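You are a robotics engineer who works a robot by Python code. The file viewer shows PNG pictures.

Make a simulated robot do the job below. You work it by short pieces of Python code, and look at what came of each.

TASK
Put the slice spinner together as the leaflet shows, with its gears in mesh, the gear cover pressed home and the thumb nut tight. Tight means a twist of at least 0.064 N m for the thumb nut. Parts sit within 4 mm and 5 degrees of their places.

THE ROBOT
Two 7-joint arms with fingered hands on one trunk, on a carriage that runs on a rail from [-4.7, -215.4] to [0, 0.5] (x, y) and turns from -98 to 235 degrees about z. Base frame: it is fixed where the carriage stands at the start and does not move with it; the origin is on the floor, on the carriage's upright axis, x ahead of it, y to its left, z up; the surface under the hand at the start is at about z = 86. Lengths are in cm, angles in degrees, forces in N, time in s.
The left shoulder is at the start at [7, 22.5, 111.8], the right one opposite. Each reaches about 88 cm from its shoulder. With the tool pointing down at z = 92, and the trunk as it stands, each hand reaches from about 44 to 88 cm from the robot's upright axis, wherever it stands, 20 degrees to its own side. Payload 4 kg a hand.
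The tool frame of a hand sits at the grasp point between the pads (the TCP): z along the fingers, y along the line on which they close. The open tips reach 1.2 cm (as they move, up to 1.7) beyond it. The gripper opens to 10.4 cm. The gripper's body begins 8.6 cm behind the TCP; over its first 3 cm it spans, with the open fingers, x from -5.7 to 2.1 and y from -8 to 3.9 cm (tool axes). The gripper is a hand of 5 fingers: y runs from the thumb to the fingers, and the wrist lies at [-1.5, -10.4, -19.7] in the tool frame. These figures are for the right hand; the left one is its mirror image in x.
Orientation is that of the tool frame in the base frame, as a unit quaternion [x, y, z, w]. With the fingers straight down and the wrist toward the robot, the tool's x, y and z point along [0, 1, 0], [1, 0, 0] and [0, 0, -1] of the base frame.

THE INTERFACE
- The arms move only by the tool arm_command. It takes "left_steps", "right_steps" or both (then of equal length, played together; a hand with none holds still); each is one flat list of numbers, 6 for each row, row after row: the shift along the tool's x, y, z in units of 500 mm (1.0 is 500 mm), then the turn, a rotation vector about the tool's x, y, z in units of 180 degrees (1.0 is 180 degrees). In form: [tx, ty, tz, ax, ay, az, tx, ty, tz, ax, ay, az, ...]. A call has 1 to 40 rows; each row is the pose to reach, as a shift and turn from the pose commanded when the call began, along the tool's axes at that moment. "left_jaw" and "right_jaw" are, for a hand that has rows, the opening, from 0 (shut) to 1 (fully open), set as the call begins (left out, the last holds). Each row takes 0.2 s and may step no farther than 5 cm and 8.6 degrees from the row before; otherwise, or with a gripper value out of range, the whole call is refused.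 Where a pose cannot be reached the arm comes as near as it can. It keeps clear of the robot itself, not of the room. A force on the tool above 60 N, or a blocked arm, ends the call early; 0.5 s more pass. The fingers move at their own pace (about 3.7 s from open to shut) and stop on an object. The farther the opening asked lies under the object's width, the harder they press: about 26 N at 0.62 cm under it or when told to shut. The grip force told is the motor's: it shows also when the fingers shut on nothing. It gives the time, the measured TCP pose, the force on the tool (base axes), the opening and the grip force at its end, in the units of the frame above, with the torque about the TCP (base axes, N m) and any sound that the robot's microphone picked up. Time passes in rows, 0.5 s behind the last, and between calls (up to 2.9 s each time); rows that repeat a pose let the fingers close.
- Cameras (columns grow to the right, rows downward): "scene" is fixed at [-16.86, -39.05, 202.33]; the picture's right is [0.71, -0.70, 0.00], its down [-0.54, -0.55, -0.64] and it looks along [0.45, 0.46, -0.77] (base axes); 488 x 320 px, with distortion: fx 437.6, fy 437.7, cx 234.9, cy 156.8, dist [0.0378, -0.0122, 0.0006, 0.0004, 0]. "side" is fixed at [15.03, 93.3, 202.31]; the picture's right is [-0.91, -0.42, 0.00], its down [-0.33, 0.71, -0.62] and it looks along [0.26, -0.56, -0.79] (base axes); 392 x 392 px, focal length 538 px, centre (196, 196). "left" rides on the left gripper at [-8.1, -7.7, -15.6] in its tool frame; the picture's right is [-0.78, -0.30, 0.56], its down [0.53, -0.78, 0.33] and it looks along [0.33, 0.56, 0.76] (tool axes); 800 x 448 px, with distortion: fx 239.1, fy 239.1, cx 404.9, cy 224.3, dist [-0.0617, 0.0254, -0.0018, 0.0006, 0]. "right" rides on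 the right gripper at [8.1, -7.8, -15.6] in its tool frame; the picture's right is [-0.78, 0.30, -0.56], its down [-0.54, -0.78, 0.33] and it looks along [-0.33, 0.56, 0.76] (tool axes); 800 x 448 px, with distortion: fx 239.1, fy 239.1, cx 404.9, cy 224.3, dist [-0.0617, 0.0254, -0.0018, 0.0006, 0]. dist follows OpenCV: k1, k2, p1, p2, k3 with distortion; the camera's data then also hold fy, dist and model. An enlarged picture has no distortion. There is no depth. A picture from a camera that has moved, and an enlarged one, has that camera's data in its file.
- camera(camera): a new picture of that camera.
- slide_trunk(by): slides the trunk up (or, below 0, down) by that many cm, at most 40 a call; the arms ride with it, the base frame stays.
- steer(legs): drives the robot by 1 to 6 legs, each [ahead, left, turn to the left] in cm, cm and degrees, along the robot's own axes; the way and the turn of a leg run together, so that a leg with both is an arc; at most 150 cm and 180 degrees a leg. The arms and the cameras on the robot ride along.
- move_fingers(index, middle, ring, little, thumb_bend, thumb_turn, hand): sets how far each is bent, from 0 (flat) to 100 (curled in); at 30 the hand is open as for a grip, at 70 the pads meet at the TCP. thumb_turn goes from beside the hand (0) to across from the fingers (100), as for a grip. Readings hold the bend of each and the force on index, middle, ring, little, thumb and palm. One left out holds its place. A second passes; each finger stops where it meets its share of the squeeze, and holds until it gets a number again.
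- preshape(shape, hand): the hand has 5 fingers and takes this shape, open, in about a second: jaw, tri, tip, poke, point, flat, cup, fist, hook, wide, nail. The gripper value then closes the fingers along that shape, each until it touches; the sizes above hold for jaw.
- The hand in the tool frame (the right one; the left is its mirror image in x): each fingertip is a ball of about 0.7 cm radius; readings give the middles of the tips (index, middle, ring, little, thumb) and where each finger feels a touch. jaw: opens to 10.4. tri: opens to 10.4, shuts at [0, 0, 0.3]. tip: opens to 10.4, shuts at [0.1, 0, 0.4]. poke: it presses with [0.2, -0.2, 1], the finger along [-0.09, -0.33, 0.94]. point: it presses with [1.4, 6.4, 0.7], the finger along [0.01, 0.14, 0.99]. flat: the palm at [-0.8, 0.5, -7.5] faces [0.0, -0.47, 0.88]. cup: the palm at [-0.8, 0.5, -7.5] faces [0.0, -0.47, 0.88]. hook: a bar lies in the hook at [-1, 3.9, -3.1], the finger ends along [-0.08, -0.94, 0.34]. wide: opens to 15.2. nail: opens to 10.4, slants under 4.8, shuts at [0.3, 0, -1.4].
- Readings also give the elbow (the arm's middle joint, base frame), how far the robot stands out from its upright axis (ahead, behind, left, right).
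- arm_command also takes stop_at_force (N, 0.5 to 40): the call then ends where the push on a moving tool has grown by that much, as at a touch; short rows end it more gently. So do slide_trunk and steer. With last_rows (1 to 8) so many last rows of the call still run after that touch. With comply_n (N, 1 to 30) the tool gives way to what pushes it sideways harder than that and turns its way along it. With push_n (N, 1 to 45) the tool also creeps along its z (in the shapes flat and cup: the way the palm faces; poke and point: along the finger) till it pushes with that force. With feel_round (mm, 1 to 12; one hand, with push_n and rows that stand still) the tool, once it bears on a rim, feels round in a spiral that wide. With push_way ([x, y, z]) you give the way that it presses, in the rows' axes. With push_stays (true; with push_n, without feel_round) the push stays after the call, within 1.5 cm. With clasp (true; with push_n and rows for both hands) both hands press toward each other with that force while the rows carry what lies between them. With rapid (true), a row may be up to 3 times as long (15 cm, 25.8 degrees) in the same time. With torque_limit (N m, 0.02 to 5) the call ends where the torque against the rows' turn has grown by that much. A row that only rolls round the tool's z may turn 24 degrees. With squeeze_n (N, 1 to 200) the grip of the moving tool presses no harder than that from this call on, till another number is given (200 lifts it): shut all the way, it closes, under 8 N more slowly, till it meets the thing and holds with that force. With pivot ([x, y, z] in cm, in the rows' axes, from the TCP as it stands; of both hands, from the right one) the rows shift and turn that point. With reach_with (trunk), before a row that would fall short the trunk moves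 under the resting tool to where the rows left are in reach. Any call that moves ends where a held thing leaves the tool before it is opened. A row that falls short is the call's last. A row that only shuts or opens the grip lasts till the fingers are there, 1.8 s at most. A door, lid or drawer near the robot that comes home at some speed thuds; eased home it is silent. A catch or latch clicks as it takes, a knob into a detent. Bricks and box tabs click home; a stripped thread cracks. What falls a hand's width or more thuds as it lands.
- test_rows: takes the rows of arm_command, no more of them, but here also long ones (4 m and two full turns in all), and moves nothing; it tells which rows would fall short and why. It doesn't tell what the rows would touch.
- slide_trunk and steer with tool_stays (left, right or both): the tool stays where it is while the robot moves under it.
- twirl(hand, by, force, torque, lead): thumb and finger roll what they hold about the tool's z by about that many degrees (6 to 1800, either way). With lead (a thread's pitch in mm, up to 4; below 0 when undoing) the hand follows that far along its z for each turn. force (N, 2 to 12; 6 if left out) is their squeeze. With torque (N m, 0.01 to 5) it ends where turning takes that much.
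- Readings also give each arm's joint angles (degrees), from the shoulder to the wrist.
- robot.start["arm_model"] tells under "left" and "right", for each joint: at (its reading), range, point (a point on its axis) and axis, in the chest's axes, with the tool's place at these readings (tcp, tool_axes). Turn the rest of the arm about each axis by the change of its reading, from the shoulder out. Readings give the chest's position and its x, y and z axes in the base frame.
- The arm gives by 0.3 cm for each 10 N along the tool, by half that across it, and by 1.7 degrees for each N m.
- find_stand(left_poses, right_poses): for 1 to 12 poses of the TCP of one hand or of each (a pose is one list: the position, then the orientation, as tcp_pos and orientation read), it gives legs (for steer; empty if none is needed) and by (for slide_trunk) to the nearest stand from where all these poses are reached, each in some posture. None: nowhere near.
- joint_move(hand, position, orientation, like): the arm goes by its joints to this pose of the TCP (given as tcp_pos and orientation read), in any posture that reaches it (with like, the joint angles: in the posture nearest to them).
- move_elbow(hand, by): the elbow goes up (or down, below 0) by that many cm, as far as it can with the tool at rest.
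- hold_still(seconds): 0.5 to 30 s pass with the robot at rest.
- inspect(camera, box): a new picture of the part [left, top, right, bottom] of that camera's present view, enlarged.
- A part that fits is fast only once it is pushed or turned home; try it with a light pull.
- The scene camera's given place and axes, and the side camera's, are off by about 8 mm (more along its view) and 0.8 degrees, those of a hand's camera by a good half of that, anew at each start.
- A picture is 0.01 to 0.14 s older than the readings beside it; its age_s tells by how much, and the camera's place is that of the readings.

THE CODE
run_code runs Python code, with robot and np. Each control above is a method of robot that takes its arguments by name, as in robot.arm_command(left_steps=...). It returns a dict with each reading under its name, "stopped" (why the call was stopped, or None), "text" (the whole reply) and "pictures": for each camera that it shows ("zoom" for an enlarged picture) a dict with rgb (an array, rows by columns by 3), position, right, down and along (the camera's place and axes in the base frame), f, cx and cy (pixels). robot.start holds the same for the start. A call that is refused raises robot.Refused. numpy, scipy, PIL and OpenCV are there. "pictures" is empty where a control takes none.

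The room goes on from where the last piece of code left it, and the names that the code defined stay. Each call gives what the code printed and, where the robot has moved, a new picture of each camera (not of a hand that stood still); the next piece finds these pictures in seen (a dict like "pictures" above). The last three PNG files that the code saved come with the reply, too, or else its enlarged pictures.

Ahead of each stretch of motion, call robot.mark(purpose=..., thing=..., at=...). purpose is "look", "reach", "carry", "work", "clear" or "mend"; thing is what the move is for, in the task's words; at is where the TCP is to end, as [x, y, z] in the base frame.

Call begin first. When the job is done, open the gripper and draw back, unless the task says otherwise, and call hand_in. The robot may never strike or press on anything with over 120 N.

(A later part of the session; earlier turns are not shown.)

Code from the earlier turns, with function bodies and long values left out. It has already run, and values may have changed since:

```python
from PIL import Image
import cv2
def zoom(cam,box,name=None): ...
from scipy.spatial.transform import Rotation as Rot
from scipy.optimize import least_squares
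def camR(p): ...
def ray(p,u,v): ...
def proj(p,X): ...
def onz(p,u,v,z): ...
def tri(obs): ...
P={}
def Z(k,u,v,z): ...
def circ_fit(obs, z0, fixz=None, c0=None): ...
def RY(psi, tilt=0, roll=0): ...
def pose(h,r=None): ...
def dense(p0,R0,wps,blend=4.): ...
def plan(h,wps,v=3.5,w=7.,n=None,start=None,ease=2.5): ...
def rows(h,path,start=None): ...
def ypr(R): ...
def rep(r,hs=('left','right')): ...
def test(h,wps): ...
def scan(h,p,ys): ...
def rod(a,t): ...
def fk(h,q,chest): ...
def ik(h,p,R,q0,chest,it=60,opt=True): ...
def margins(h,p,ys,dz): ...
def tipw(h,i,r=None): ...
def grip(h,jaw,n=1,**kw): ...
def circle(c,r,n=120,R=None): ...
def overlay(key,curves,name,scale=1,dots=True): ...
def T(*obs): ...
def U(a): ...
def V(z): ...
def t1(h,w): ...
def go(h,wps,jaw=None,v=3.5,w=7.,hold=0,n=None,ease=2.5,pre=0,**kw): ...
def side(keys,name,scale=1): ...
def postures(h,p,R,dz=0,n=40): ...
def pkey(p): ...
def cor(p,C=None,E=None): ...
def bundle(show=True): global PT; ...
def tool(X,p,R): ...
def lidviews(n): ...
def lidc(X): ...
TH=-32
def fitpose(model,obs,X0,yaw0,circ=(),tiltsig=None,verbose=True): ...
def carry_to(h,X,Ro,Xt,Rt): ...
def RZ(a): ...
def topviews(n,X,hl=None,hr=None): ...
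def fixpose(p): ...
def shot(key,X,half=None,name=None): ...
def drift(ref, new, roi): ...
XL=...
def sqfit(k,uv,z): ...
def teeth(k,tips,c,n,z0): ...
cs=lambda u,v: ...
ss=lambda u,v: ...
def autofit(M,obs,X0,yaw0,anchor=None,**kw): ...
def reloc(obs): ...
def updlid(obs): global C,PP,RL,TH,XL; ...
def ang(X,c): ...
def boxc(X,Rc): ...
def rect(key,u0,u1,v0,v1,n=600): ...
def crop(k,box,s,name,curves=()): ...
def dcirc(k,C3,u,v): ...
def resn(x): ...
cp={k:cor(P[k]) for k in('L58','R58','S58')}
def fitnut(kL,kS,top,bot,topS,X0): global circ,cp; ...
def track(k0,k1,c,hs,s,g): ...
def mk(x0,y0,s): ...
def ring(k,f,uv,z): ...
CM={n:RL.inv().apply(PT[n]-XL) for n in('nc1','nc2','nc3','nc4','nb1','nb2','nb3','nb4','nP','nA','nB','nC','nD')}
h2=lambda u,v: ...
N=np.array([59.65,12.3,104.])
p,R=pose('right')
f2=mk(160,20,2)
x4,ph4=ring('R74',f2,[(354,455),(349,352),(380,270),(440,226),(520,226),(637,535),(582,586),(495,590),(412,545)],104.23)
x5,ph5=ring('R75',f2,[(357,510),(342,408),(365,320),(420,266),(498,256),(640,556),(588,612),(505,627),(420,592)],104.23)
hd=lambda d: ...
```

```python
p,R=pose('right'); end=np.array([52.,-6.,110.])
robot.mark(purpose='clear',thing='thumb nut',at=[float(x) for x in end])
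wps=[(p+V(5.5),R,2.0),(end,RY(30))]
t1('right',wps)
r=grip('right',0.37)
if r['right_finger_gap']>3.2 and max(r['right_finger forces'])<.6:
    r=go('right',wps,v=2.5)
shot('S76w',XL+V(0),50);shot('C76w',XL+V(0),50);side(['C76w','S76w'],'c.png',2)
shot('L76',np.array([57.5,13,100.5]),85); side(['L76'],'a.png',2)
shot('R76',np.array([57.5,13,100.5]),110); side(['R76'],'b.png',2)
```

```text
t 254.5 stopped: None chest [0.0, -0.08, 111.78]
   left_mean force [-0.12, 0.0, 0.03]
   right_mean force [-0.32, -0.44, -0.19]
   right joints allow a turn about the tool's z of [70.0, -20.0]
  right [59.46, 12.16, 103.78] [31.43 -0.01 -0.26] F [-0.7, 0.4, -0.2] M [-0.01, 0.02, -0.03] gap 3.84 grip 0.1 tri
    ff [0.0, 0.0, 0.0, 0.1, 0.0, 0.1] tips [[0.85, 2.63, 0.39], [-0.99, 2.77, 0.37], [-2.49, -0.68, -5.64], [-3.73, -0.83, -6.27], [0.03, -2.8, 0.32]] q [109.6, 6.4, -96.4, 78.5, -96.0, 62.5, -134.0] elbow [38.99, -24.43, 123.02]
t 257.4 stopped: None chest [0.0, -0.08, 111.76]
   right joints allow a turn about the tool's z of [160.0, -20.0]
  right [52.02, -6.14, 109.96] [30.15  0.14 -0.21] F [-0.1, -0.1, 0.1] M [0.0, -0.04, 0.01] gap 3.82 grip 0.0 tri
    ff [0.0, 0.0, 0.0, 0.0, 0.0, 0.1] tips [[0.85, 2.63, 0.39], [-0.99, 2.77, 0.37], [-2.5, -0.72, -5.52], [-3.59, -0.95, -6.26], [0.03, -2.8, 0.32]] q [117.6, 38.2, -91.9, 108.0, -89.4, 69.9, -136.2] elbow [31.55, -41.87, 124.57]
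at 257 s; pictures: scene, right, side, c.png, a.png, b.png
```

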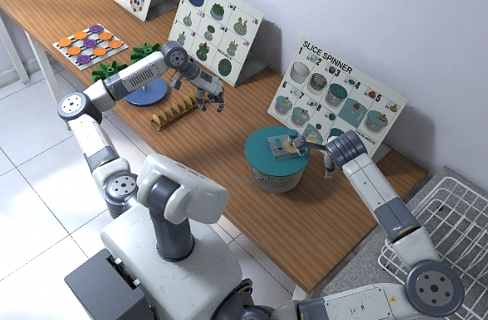

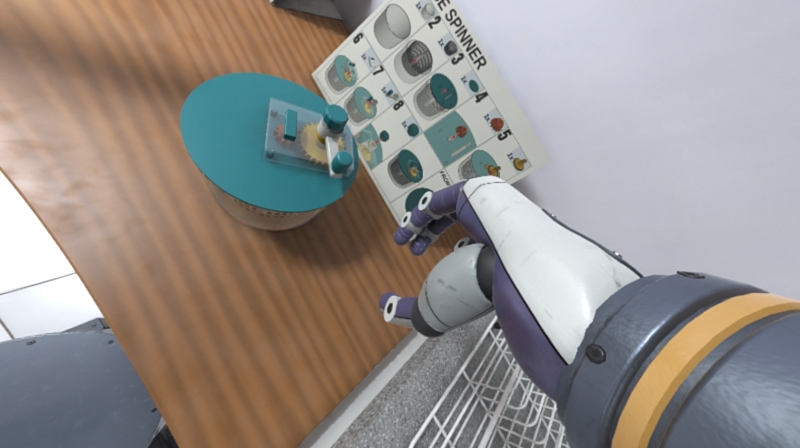

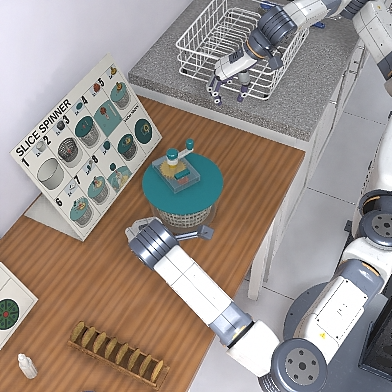

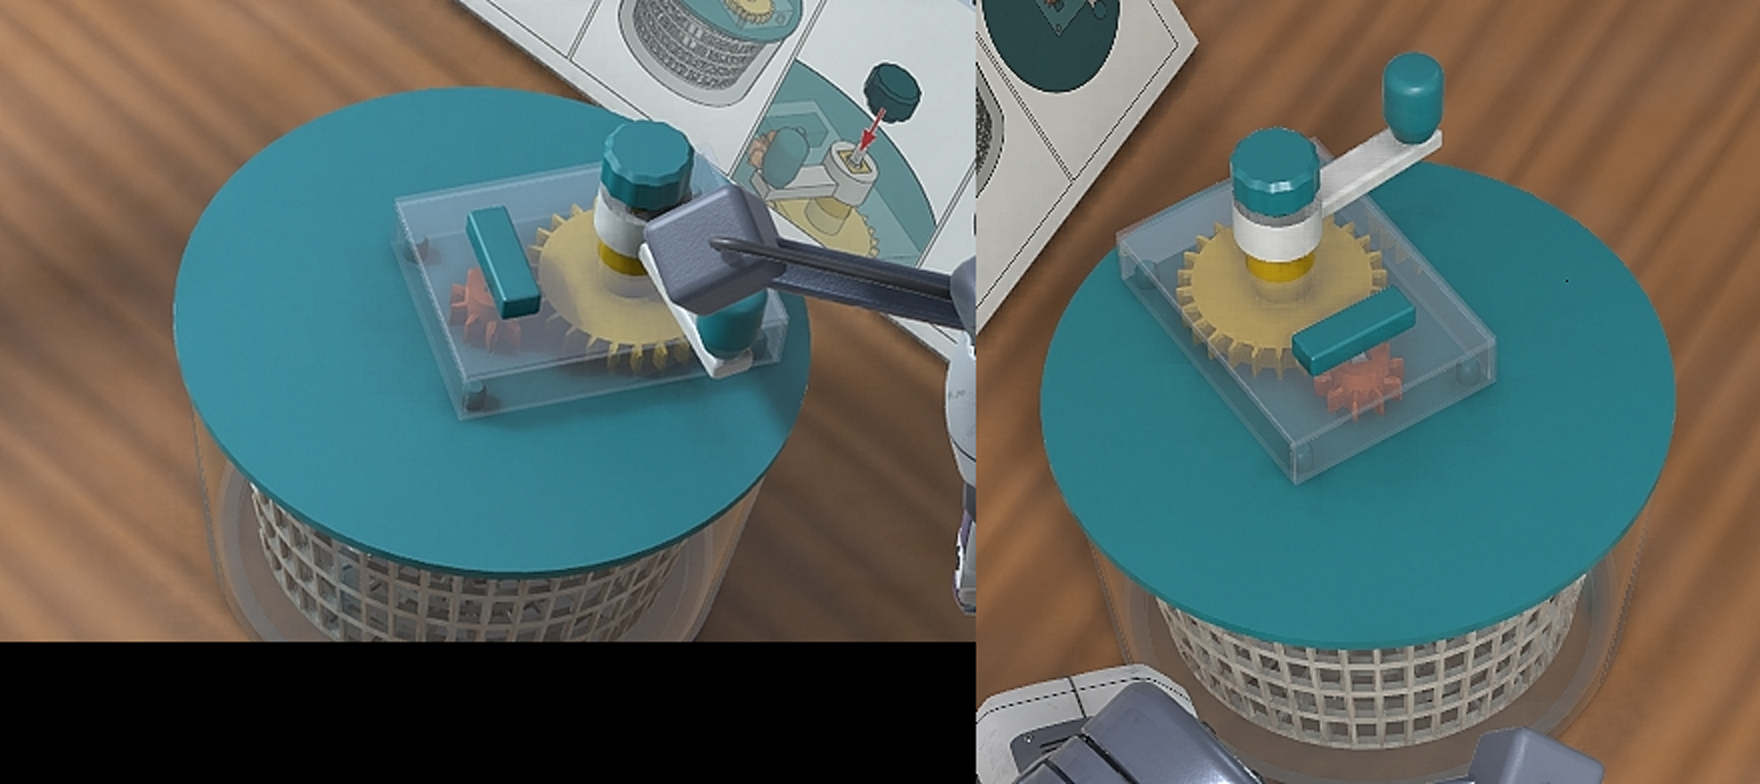

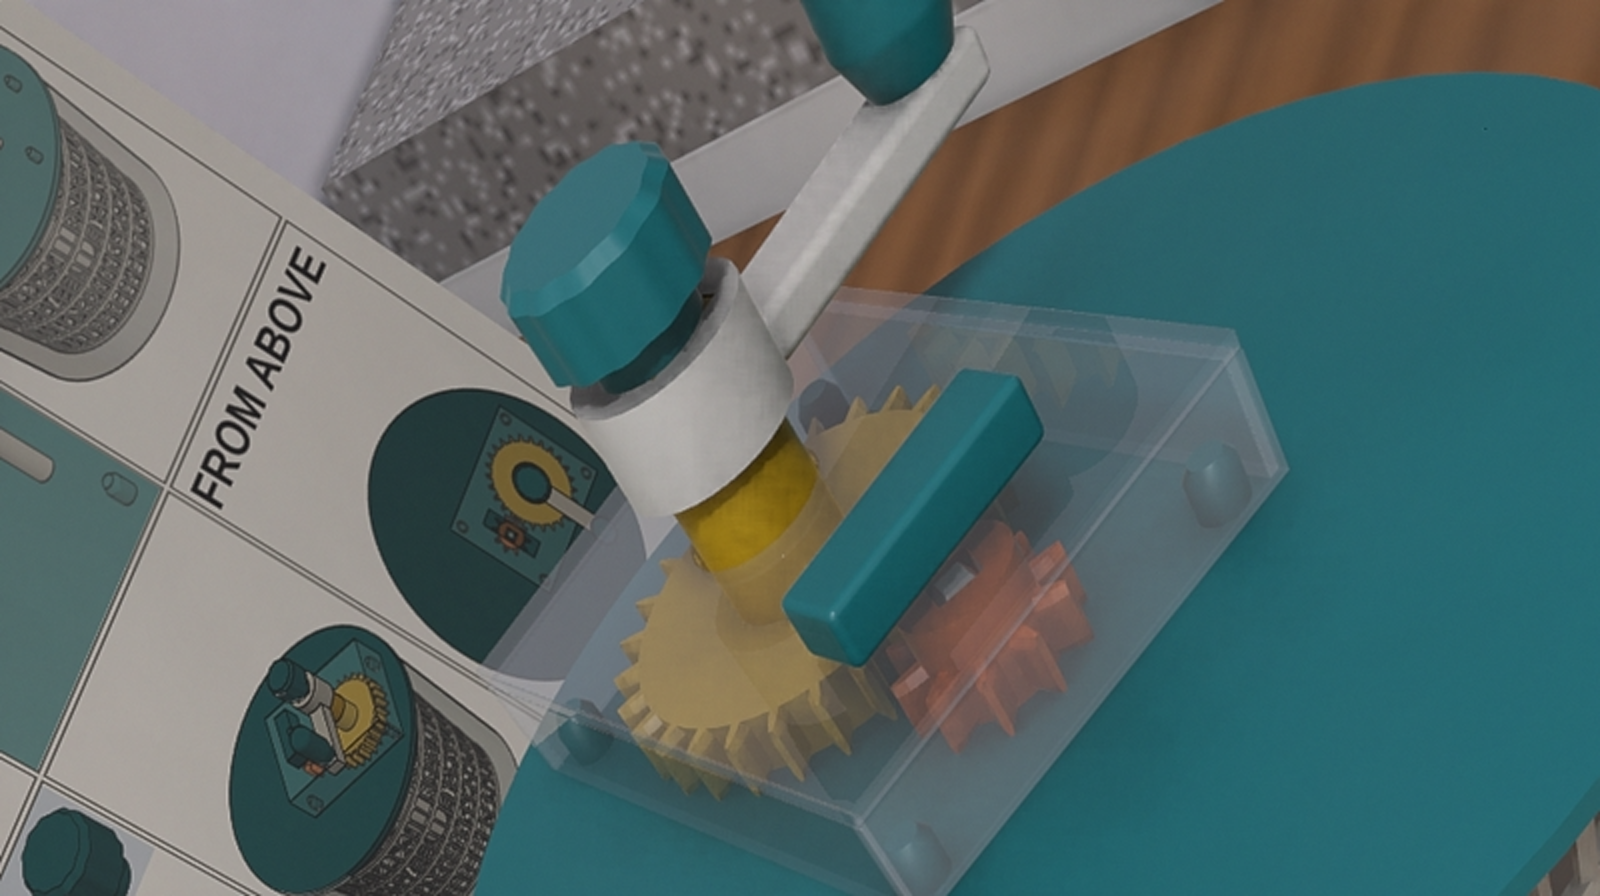

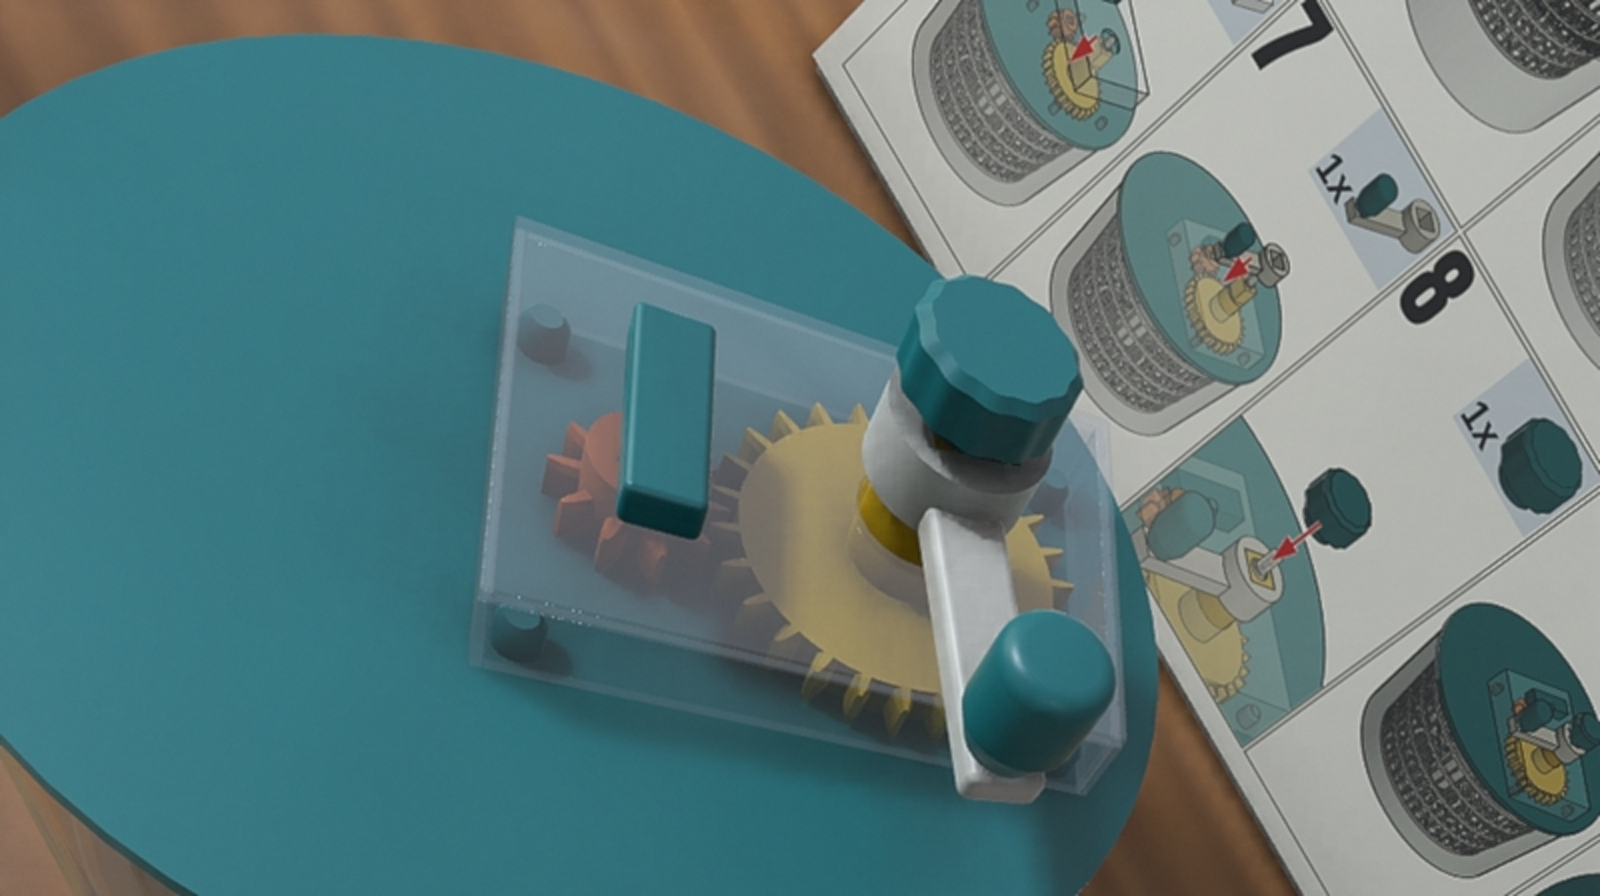

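```python
obs=[('nc3','S76w',*ss(1293,441)),('nb3','S76w',*ss(1296,485)),('nc2','S76w',*ss(1495,336)),('nb2','S76w',*ss(1497,380)),('nc4','S76w',*ss(1116,234)),('nb4','S76w',*ss(1121,278)),
('nc3','C76w',*cs(395,199)),('nb3','C76w',*cs(391,245)),('nc2','C76w',*cs(465,376)),('nb2','C76w',*cs(461,420)),('nc1','C76w',*cs(789,316)),('nb1','C76w',*cs(781,361))]
Xt,Rt=fitpose(CM,obs,XL,TH); print('bowl pin',PT['bowlpin'])
shot('S77',XL+V(-5),60);shot('C77',XL+V(-5),62)
side(['C77','S77'],'a.png',2)
shot('R77',np.array([56.6,13.6,98.]));crop('R77',(250,90,560,360),4,'b.png')
shot('L77w',XL+V(1),160); side(['L61w','L77w'],'c.png',1)
```

```text
pos [55.55 14.35 97.37] tilt about x,y [-0.65  0.84] yaw -30.95 res [-0.   1.3  0.1  0.1  0.7  0.   0.  -0.9 -0.4  0.4 -0.3 -0.4 -0.1  0.1 -0.2 -1.1 -0.2  0.3 -0.7 -0.2  1.1  0.8  0.6 -0.1  0. ]
bowl pin [55.291 14.307 90.833]
at 257 s; pictures: a.png, b.png, c.png
```

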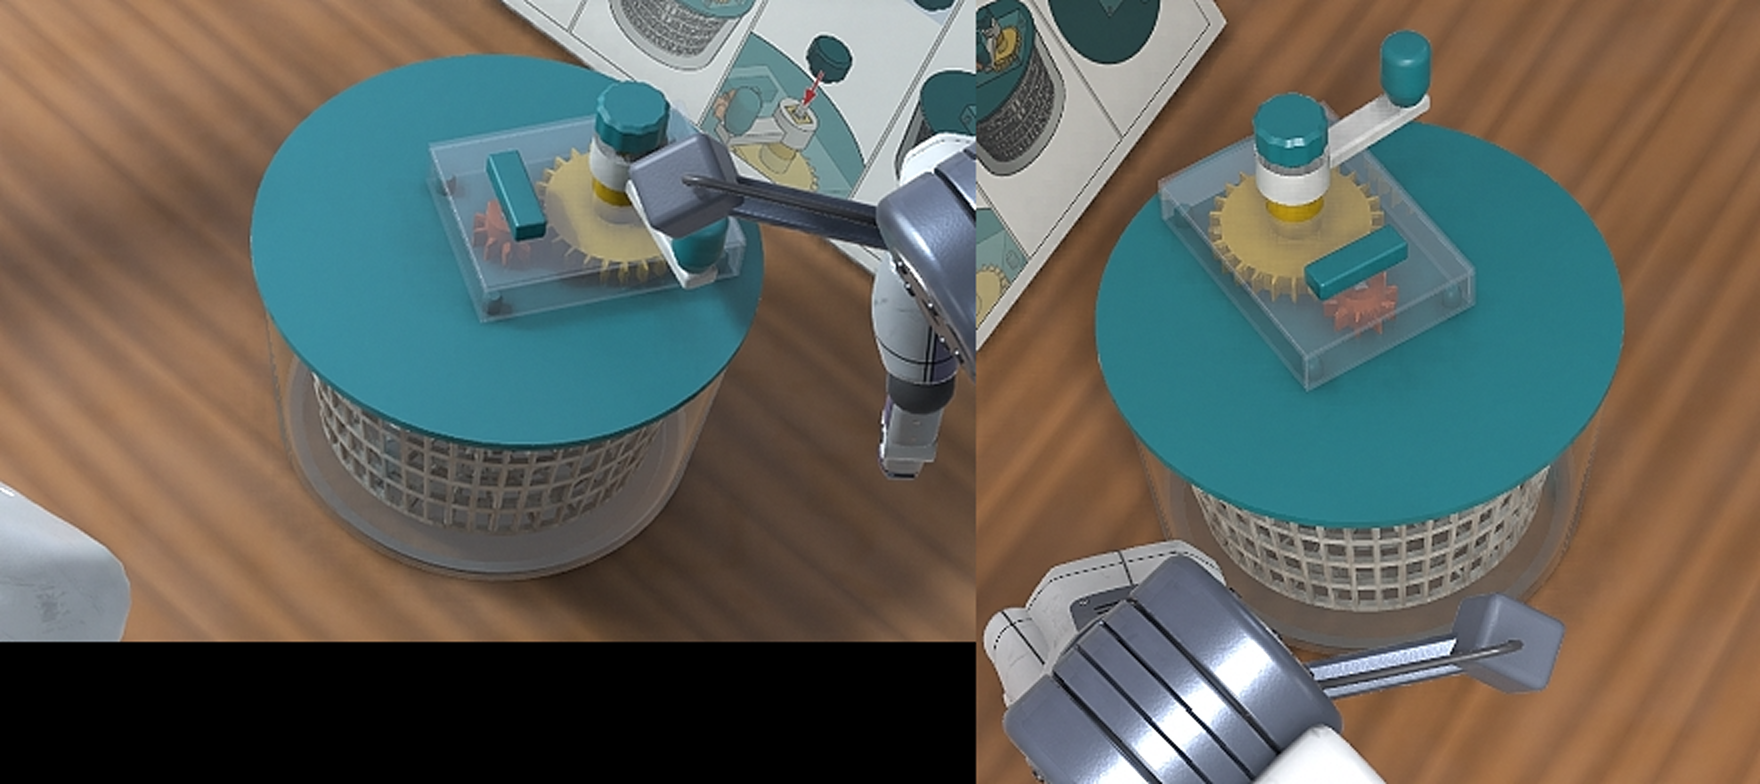

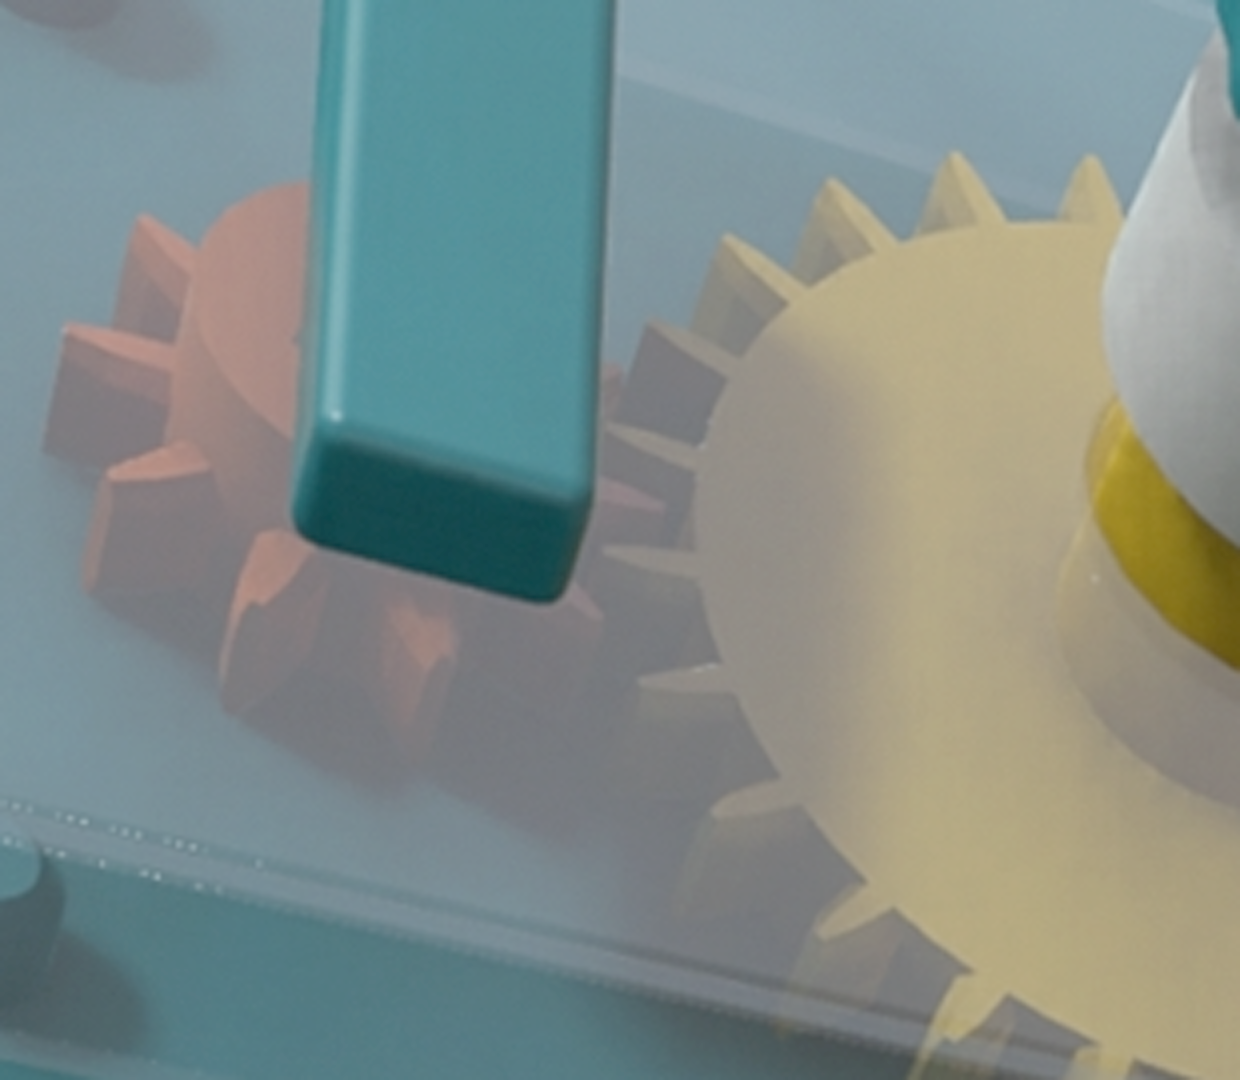

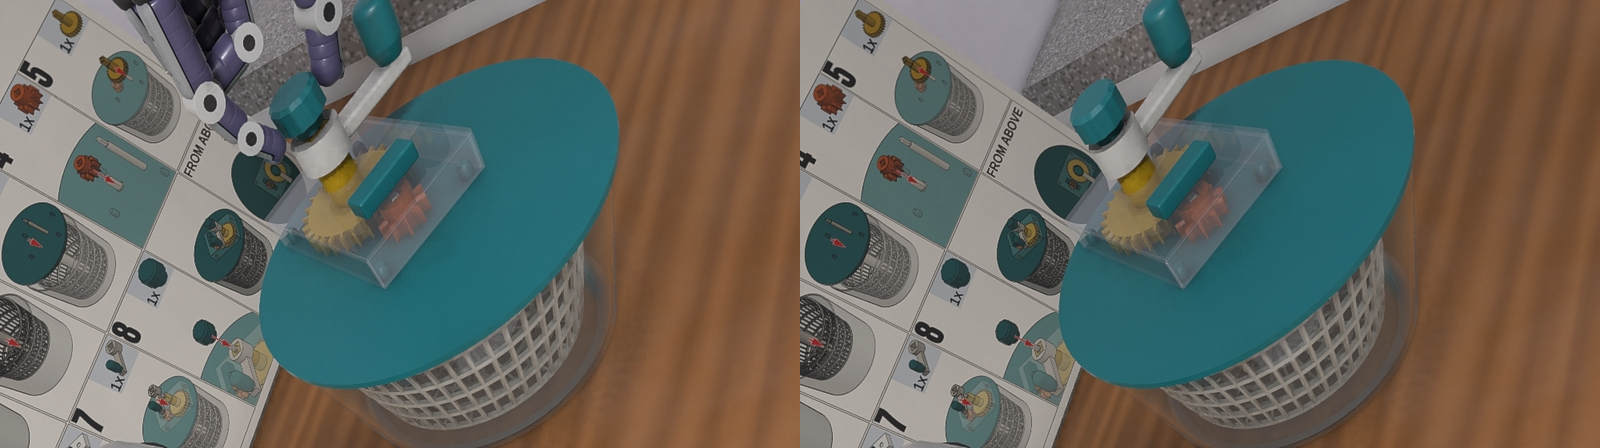

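```python
from scipy.ndimage import map_coordinates
def rimpts(k,c,r0=10.6):
    p=cor(P[k]); im=p['rgb'].astype(float); m=cv2.GaussianBlur((im[...,1]+im[...,2])/2-im[...,0],(0,0),.8); out=[]
    ca=hd(p['position']-c)
    for a in np.arange(0,360,4):
        if abs((a-ca+180)%360-180)<95: continue
        rs=np.arange(r0-.7,r0+.7,.02); uv=proj(p,c+rs[:,None]*U(a))
        if uv.min()<1 or uv[:,0].max()>im.shape[1]-2 or uv[:,1].max()>im.shape[0]-2: continue
        v=map_coordinates(m,[uv[:,1],uv[:,0]],order=1); hi,lo=v[:10].mean(),v[-10:].mean()
        if hi>45 and lo<5 and v[:10].std()<5: i=np.argmax(v<(hi+lo)/2); out.append(uv[i])
    return out
def fitrim(keys):
    global cp
    cp={k:cor(P[k]) for k in keys}; O=[(k,*uv) for k in keys for uv in rimpts(k,np.array([55.4,14.35,97.31]))]
    s=least_squares(lambda x:np.array([dcirc(k,x[:3]+Rot.from_rotvec(np.radians([x[3],x[4],0])).apply(circle((0,0,0),x[5],360)),u,v) for k,u,v in O]),[55.4,14.35,97.31,0,0,10.6],loss='soft_l1',f_scale=.7)
    print(keys,len(O),s.x.round(2),np.abs(s.fun).mean().round(2)); return s.x
x=fitrim(['S76w','C76w','L77w'])
cv=[circle(np.r_[PT['bowlpin'][:2],z],rr,60) for z,rr in((86.0,10.4),(96.9,10.4))]
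crop('C77',(100,10,410,310),4,'a.png',cv);crop('S77',(40,10,345,345),4,'b.png',cv)
```

```text
['S76w', 'C76w', 'L77w'] 55 [55.63 14.38 97.32  0.15  1.2  10.33] 0.37
at 257 s; pictures: a.png, b.png
```

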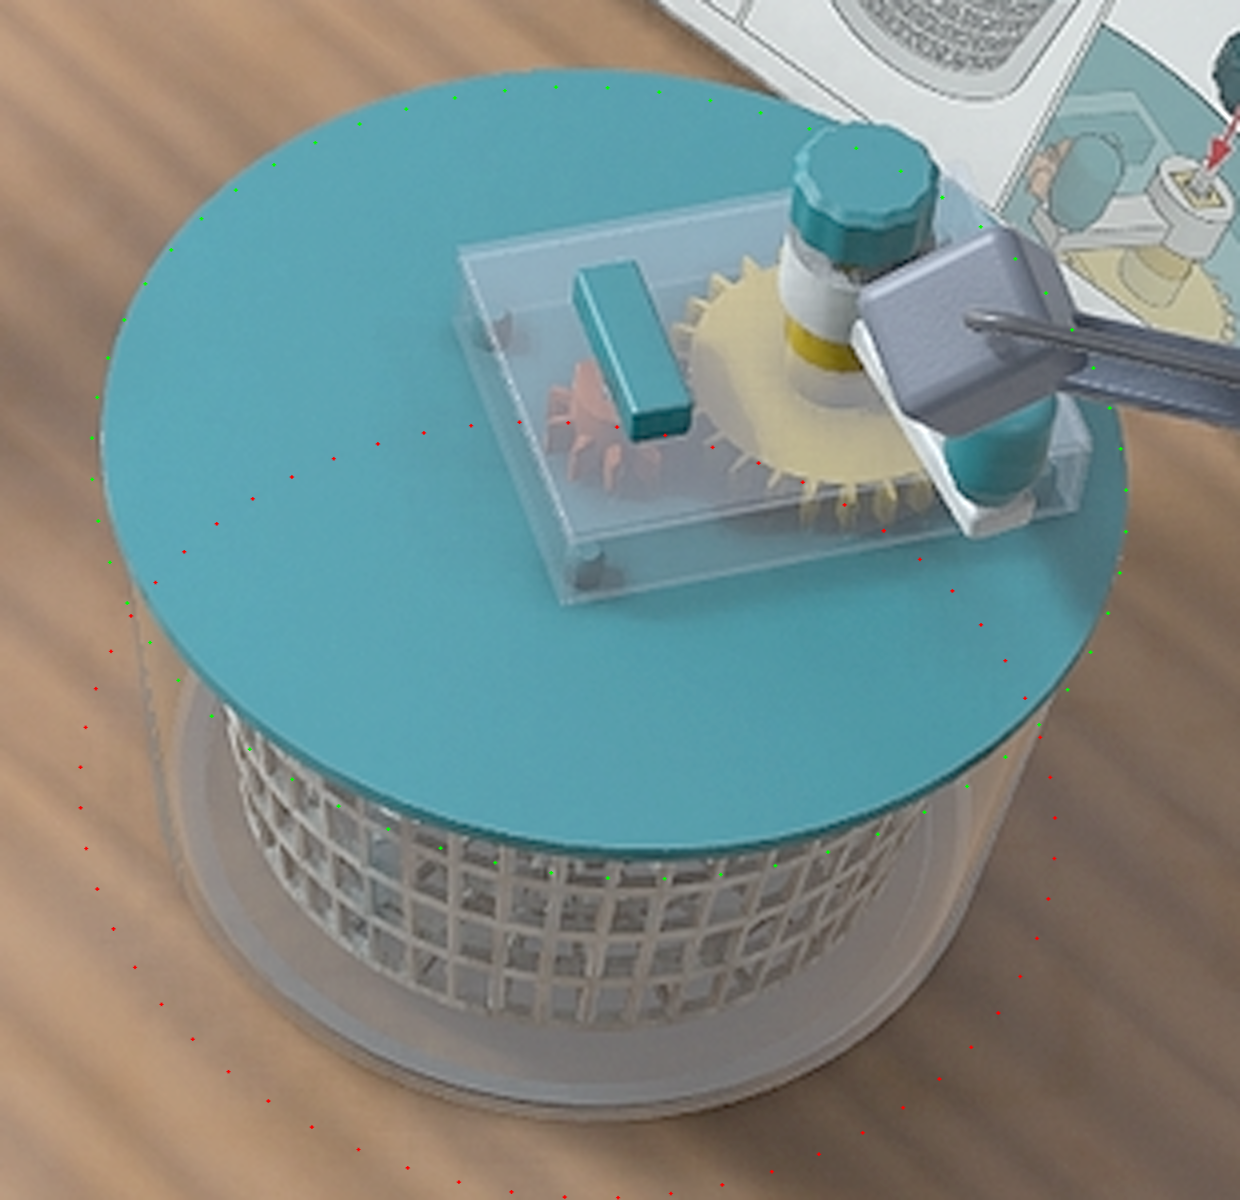

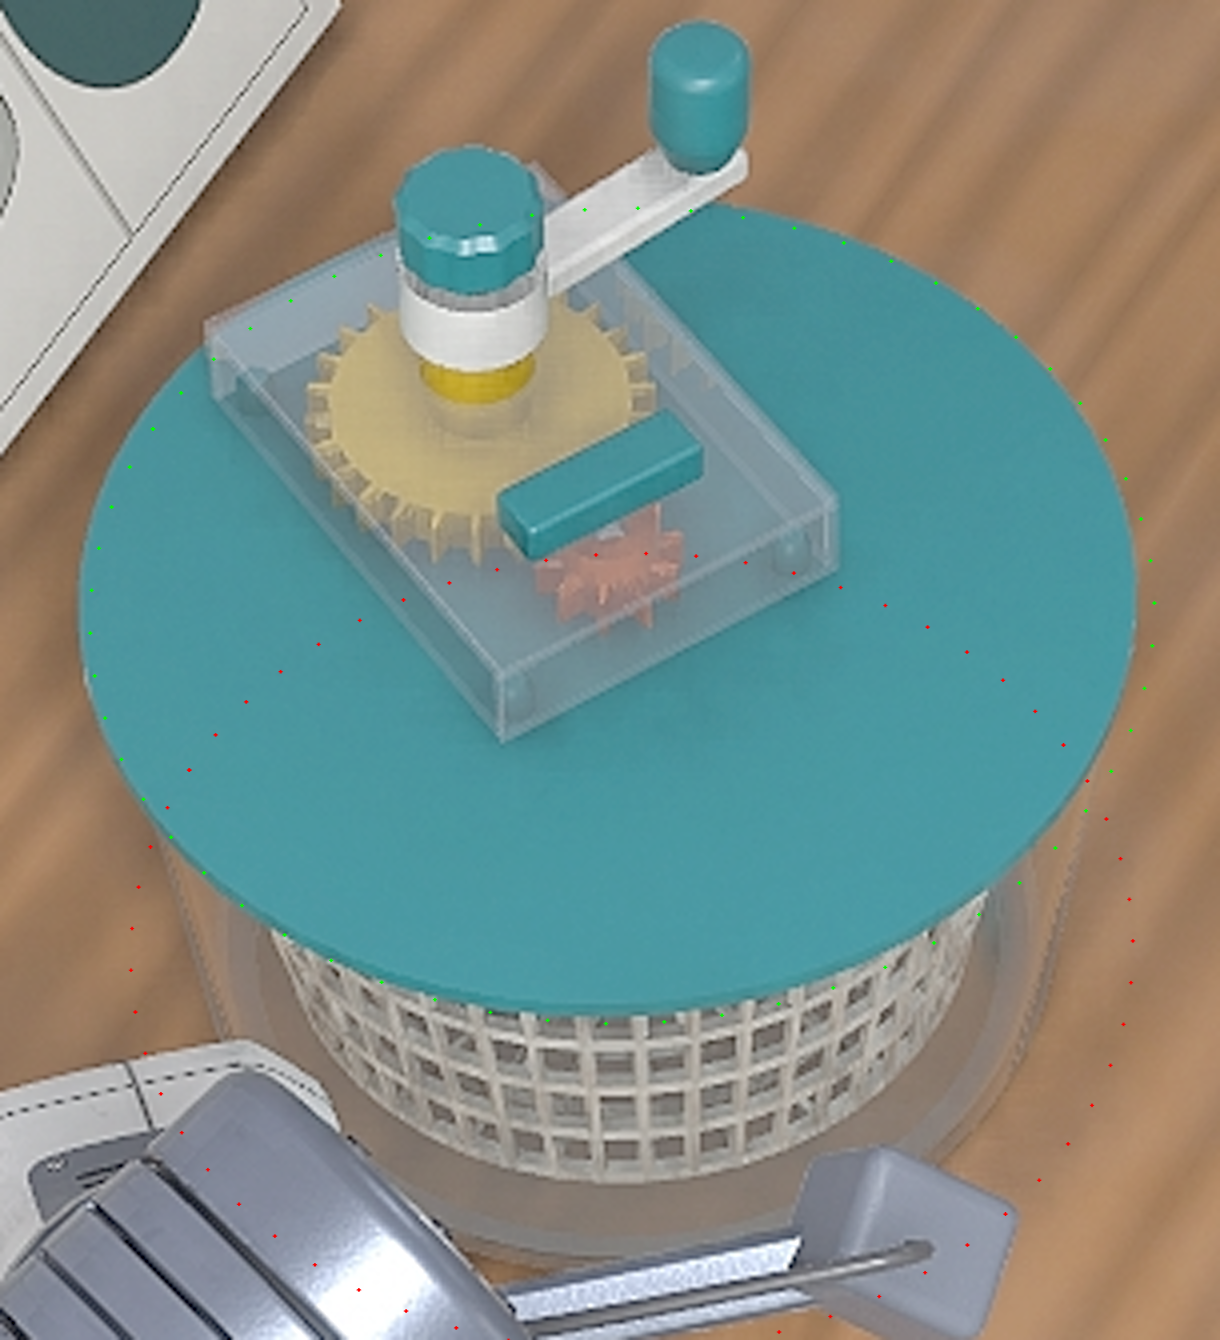

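```python
c0=np.array([55.35,14.33,93.])
ks=[]
for cam in 'SC':
    d=cor(P[cam+'77'])['position']-c0; a=hd(d)
    for s_,sg in (('l',-1),('r',1)):
        shot(cam+'78'+s_,c0+9.3*U(a+sg*80)); ks.append(cam+'78'+s_)
def enh(keys,name):
    a=np.hstack([P[k]['rgb'] for k in keys]); a=cv2.resize(a,None,fx=2,fy=2,interpolation=cv2.INTER_CUBIC).astype(float)
    Image.fromarray(np.clip((a-40)*2,0,255).astype(np.uint8)).save(name)
enh(ks[:2],'a.png');enh(ks[2:],'b.png')
```

```text
at 257 s; pictures: a.png, b.png
```

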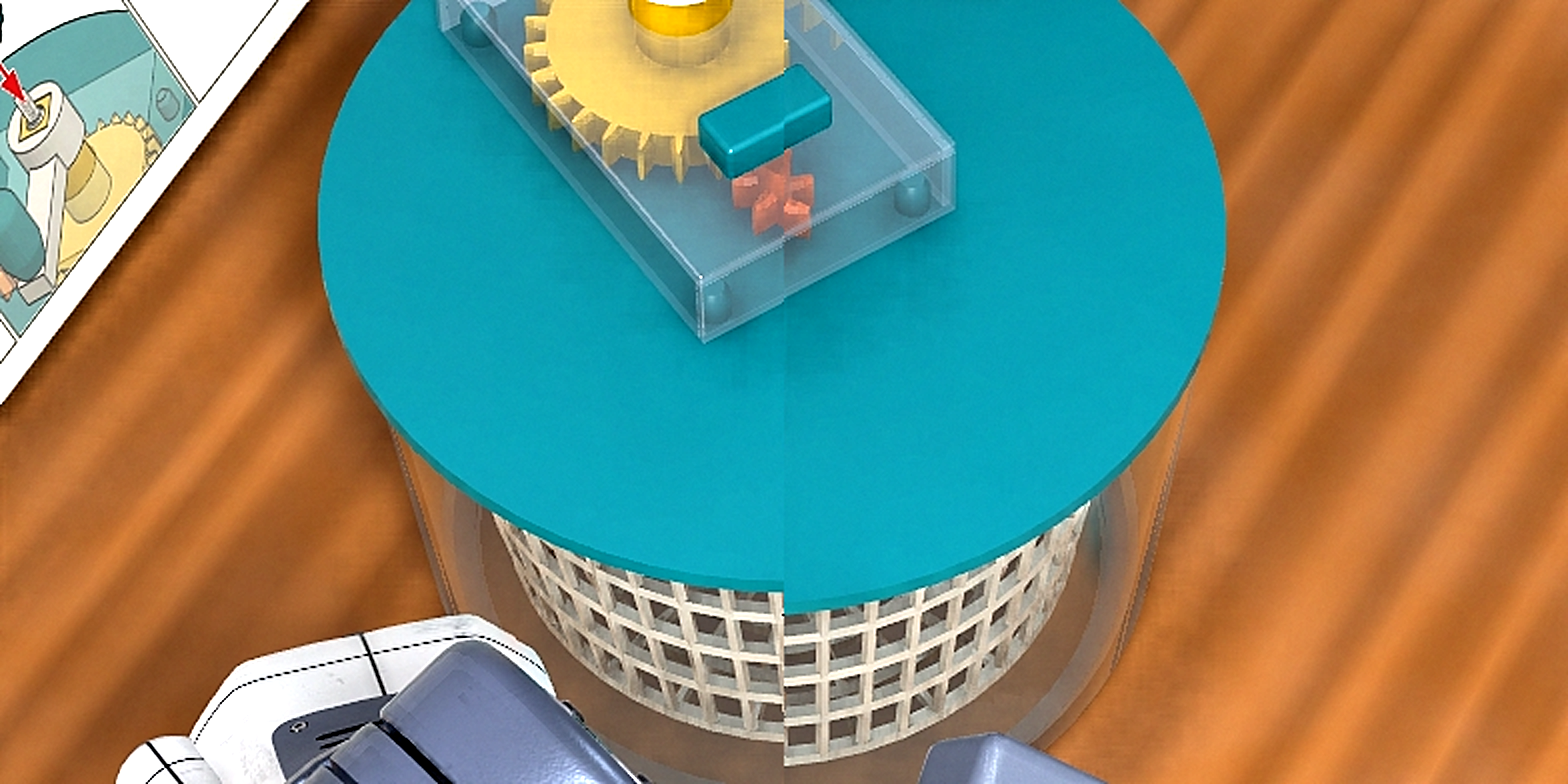

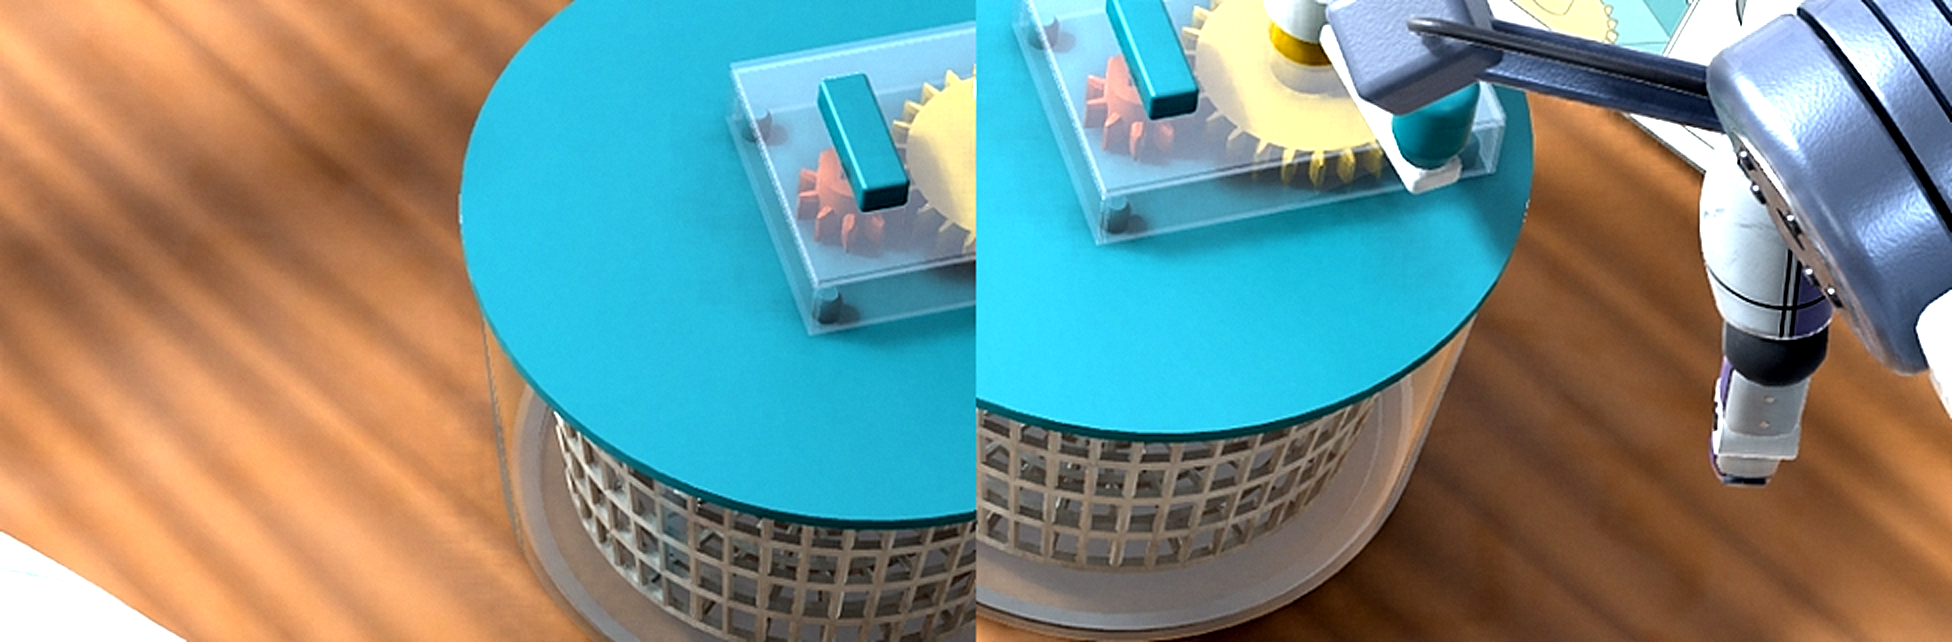

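```python
W=[('S78l',*h2(390,435)),('S78l',*h2(415,520)),('S78l',*h2(443,610)),('S78r',*h2(1192-784,402)),('S78r',*h2(1163-784,530)),('S78r',*h2(1133-784,645)),
('C78l',*h2(483,335)),('C78l',*h2(497,430)),('C78l',*h2(513,520)),('C78r',*h2(1472-976,328)),('C78r',*h2(1436-976,420)),('C78r',*h2(1402-976,500))]
def rw(x):
    out=[]
    for k,u,v in W:
        zs=np.linspace(86,97,111); A=Z(k,u,v,86.);B=Z(k,u,v,97.); t=(zs-86)/11; Qq=A+(B-A)*t[:,None]
        out.append((np.linalg.norm(Qq[:,:2]-x[:2],axis=1)-(x[2]+(x[3]-x[2])*t)).min())
    return np.array(out)
s=least_squares(rw,[55.3,14.3,8.6,10.]); print('bowl',s.x.round(2),s.fun.round(2))
E=[('S78l',*h2(318,225)),('S78r',*h2(1227-784,235)),('C78l',*h2(461,205)),('C78r',*h2(1533-976,155))]
Qq=np.array([Z(k,u,v,97.15)[:2] for k,u,v in E]); s2=least_squares(lambda x:np.linalg.norm(Qq-x[:2],axis=1)-x[2],[55.5,14.3,10.3]); print('lid',s2.x.round(2),s2.fun.round(2),'offset',np.linalg.norm(s2.x[:2]-s.x[:2]))
```

```text
bowl [55.39 14.26  8.82 10.05] [ 0.02  0.04  0.02  0.03  0.06  0.09 -0.02 -0.05 -0.12 -0.05 -0.01 -0.03]
lid [55.54 14.36 10.31] [ 0.02  0.02 -0.02 -0.02] offset 0.18472942651872332
at 257 s; pictures: none, as the robot has not moved
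```

Request:
hand_in()

```text
Handed in.
```

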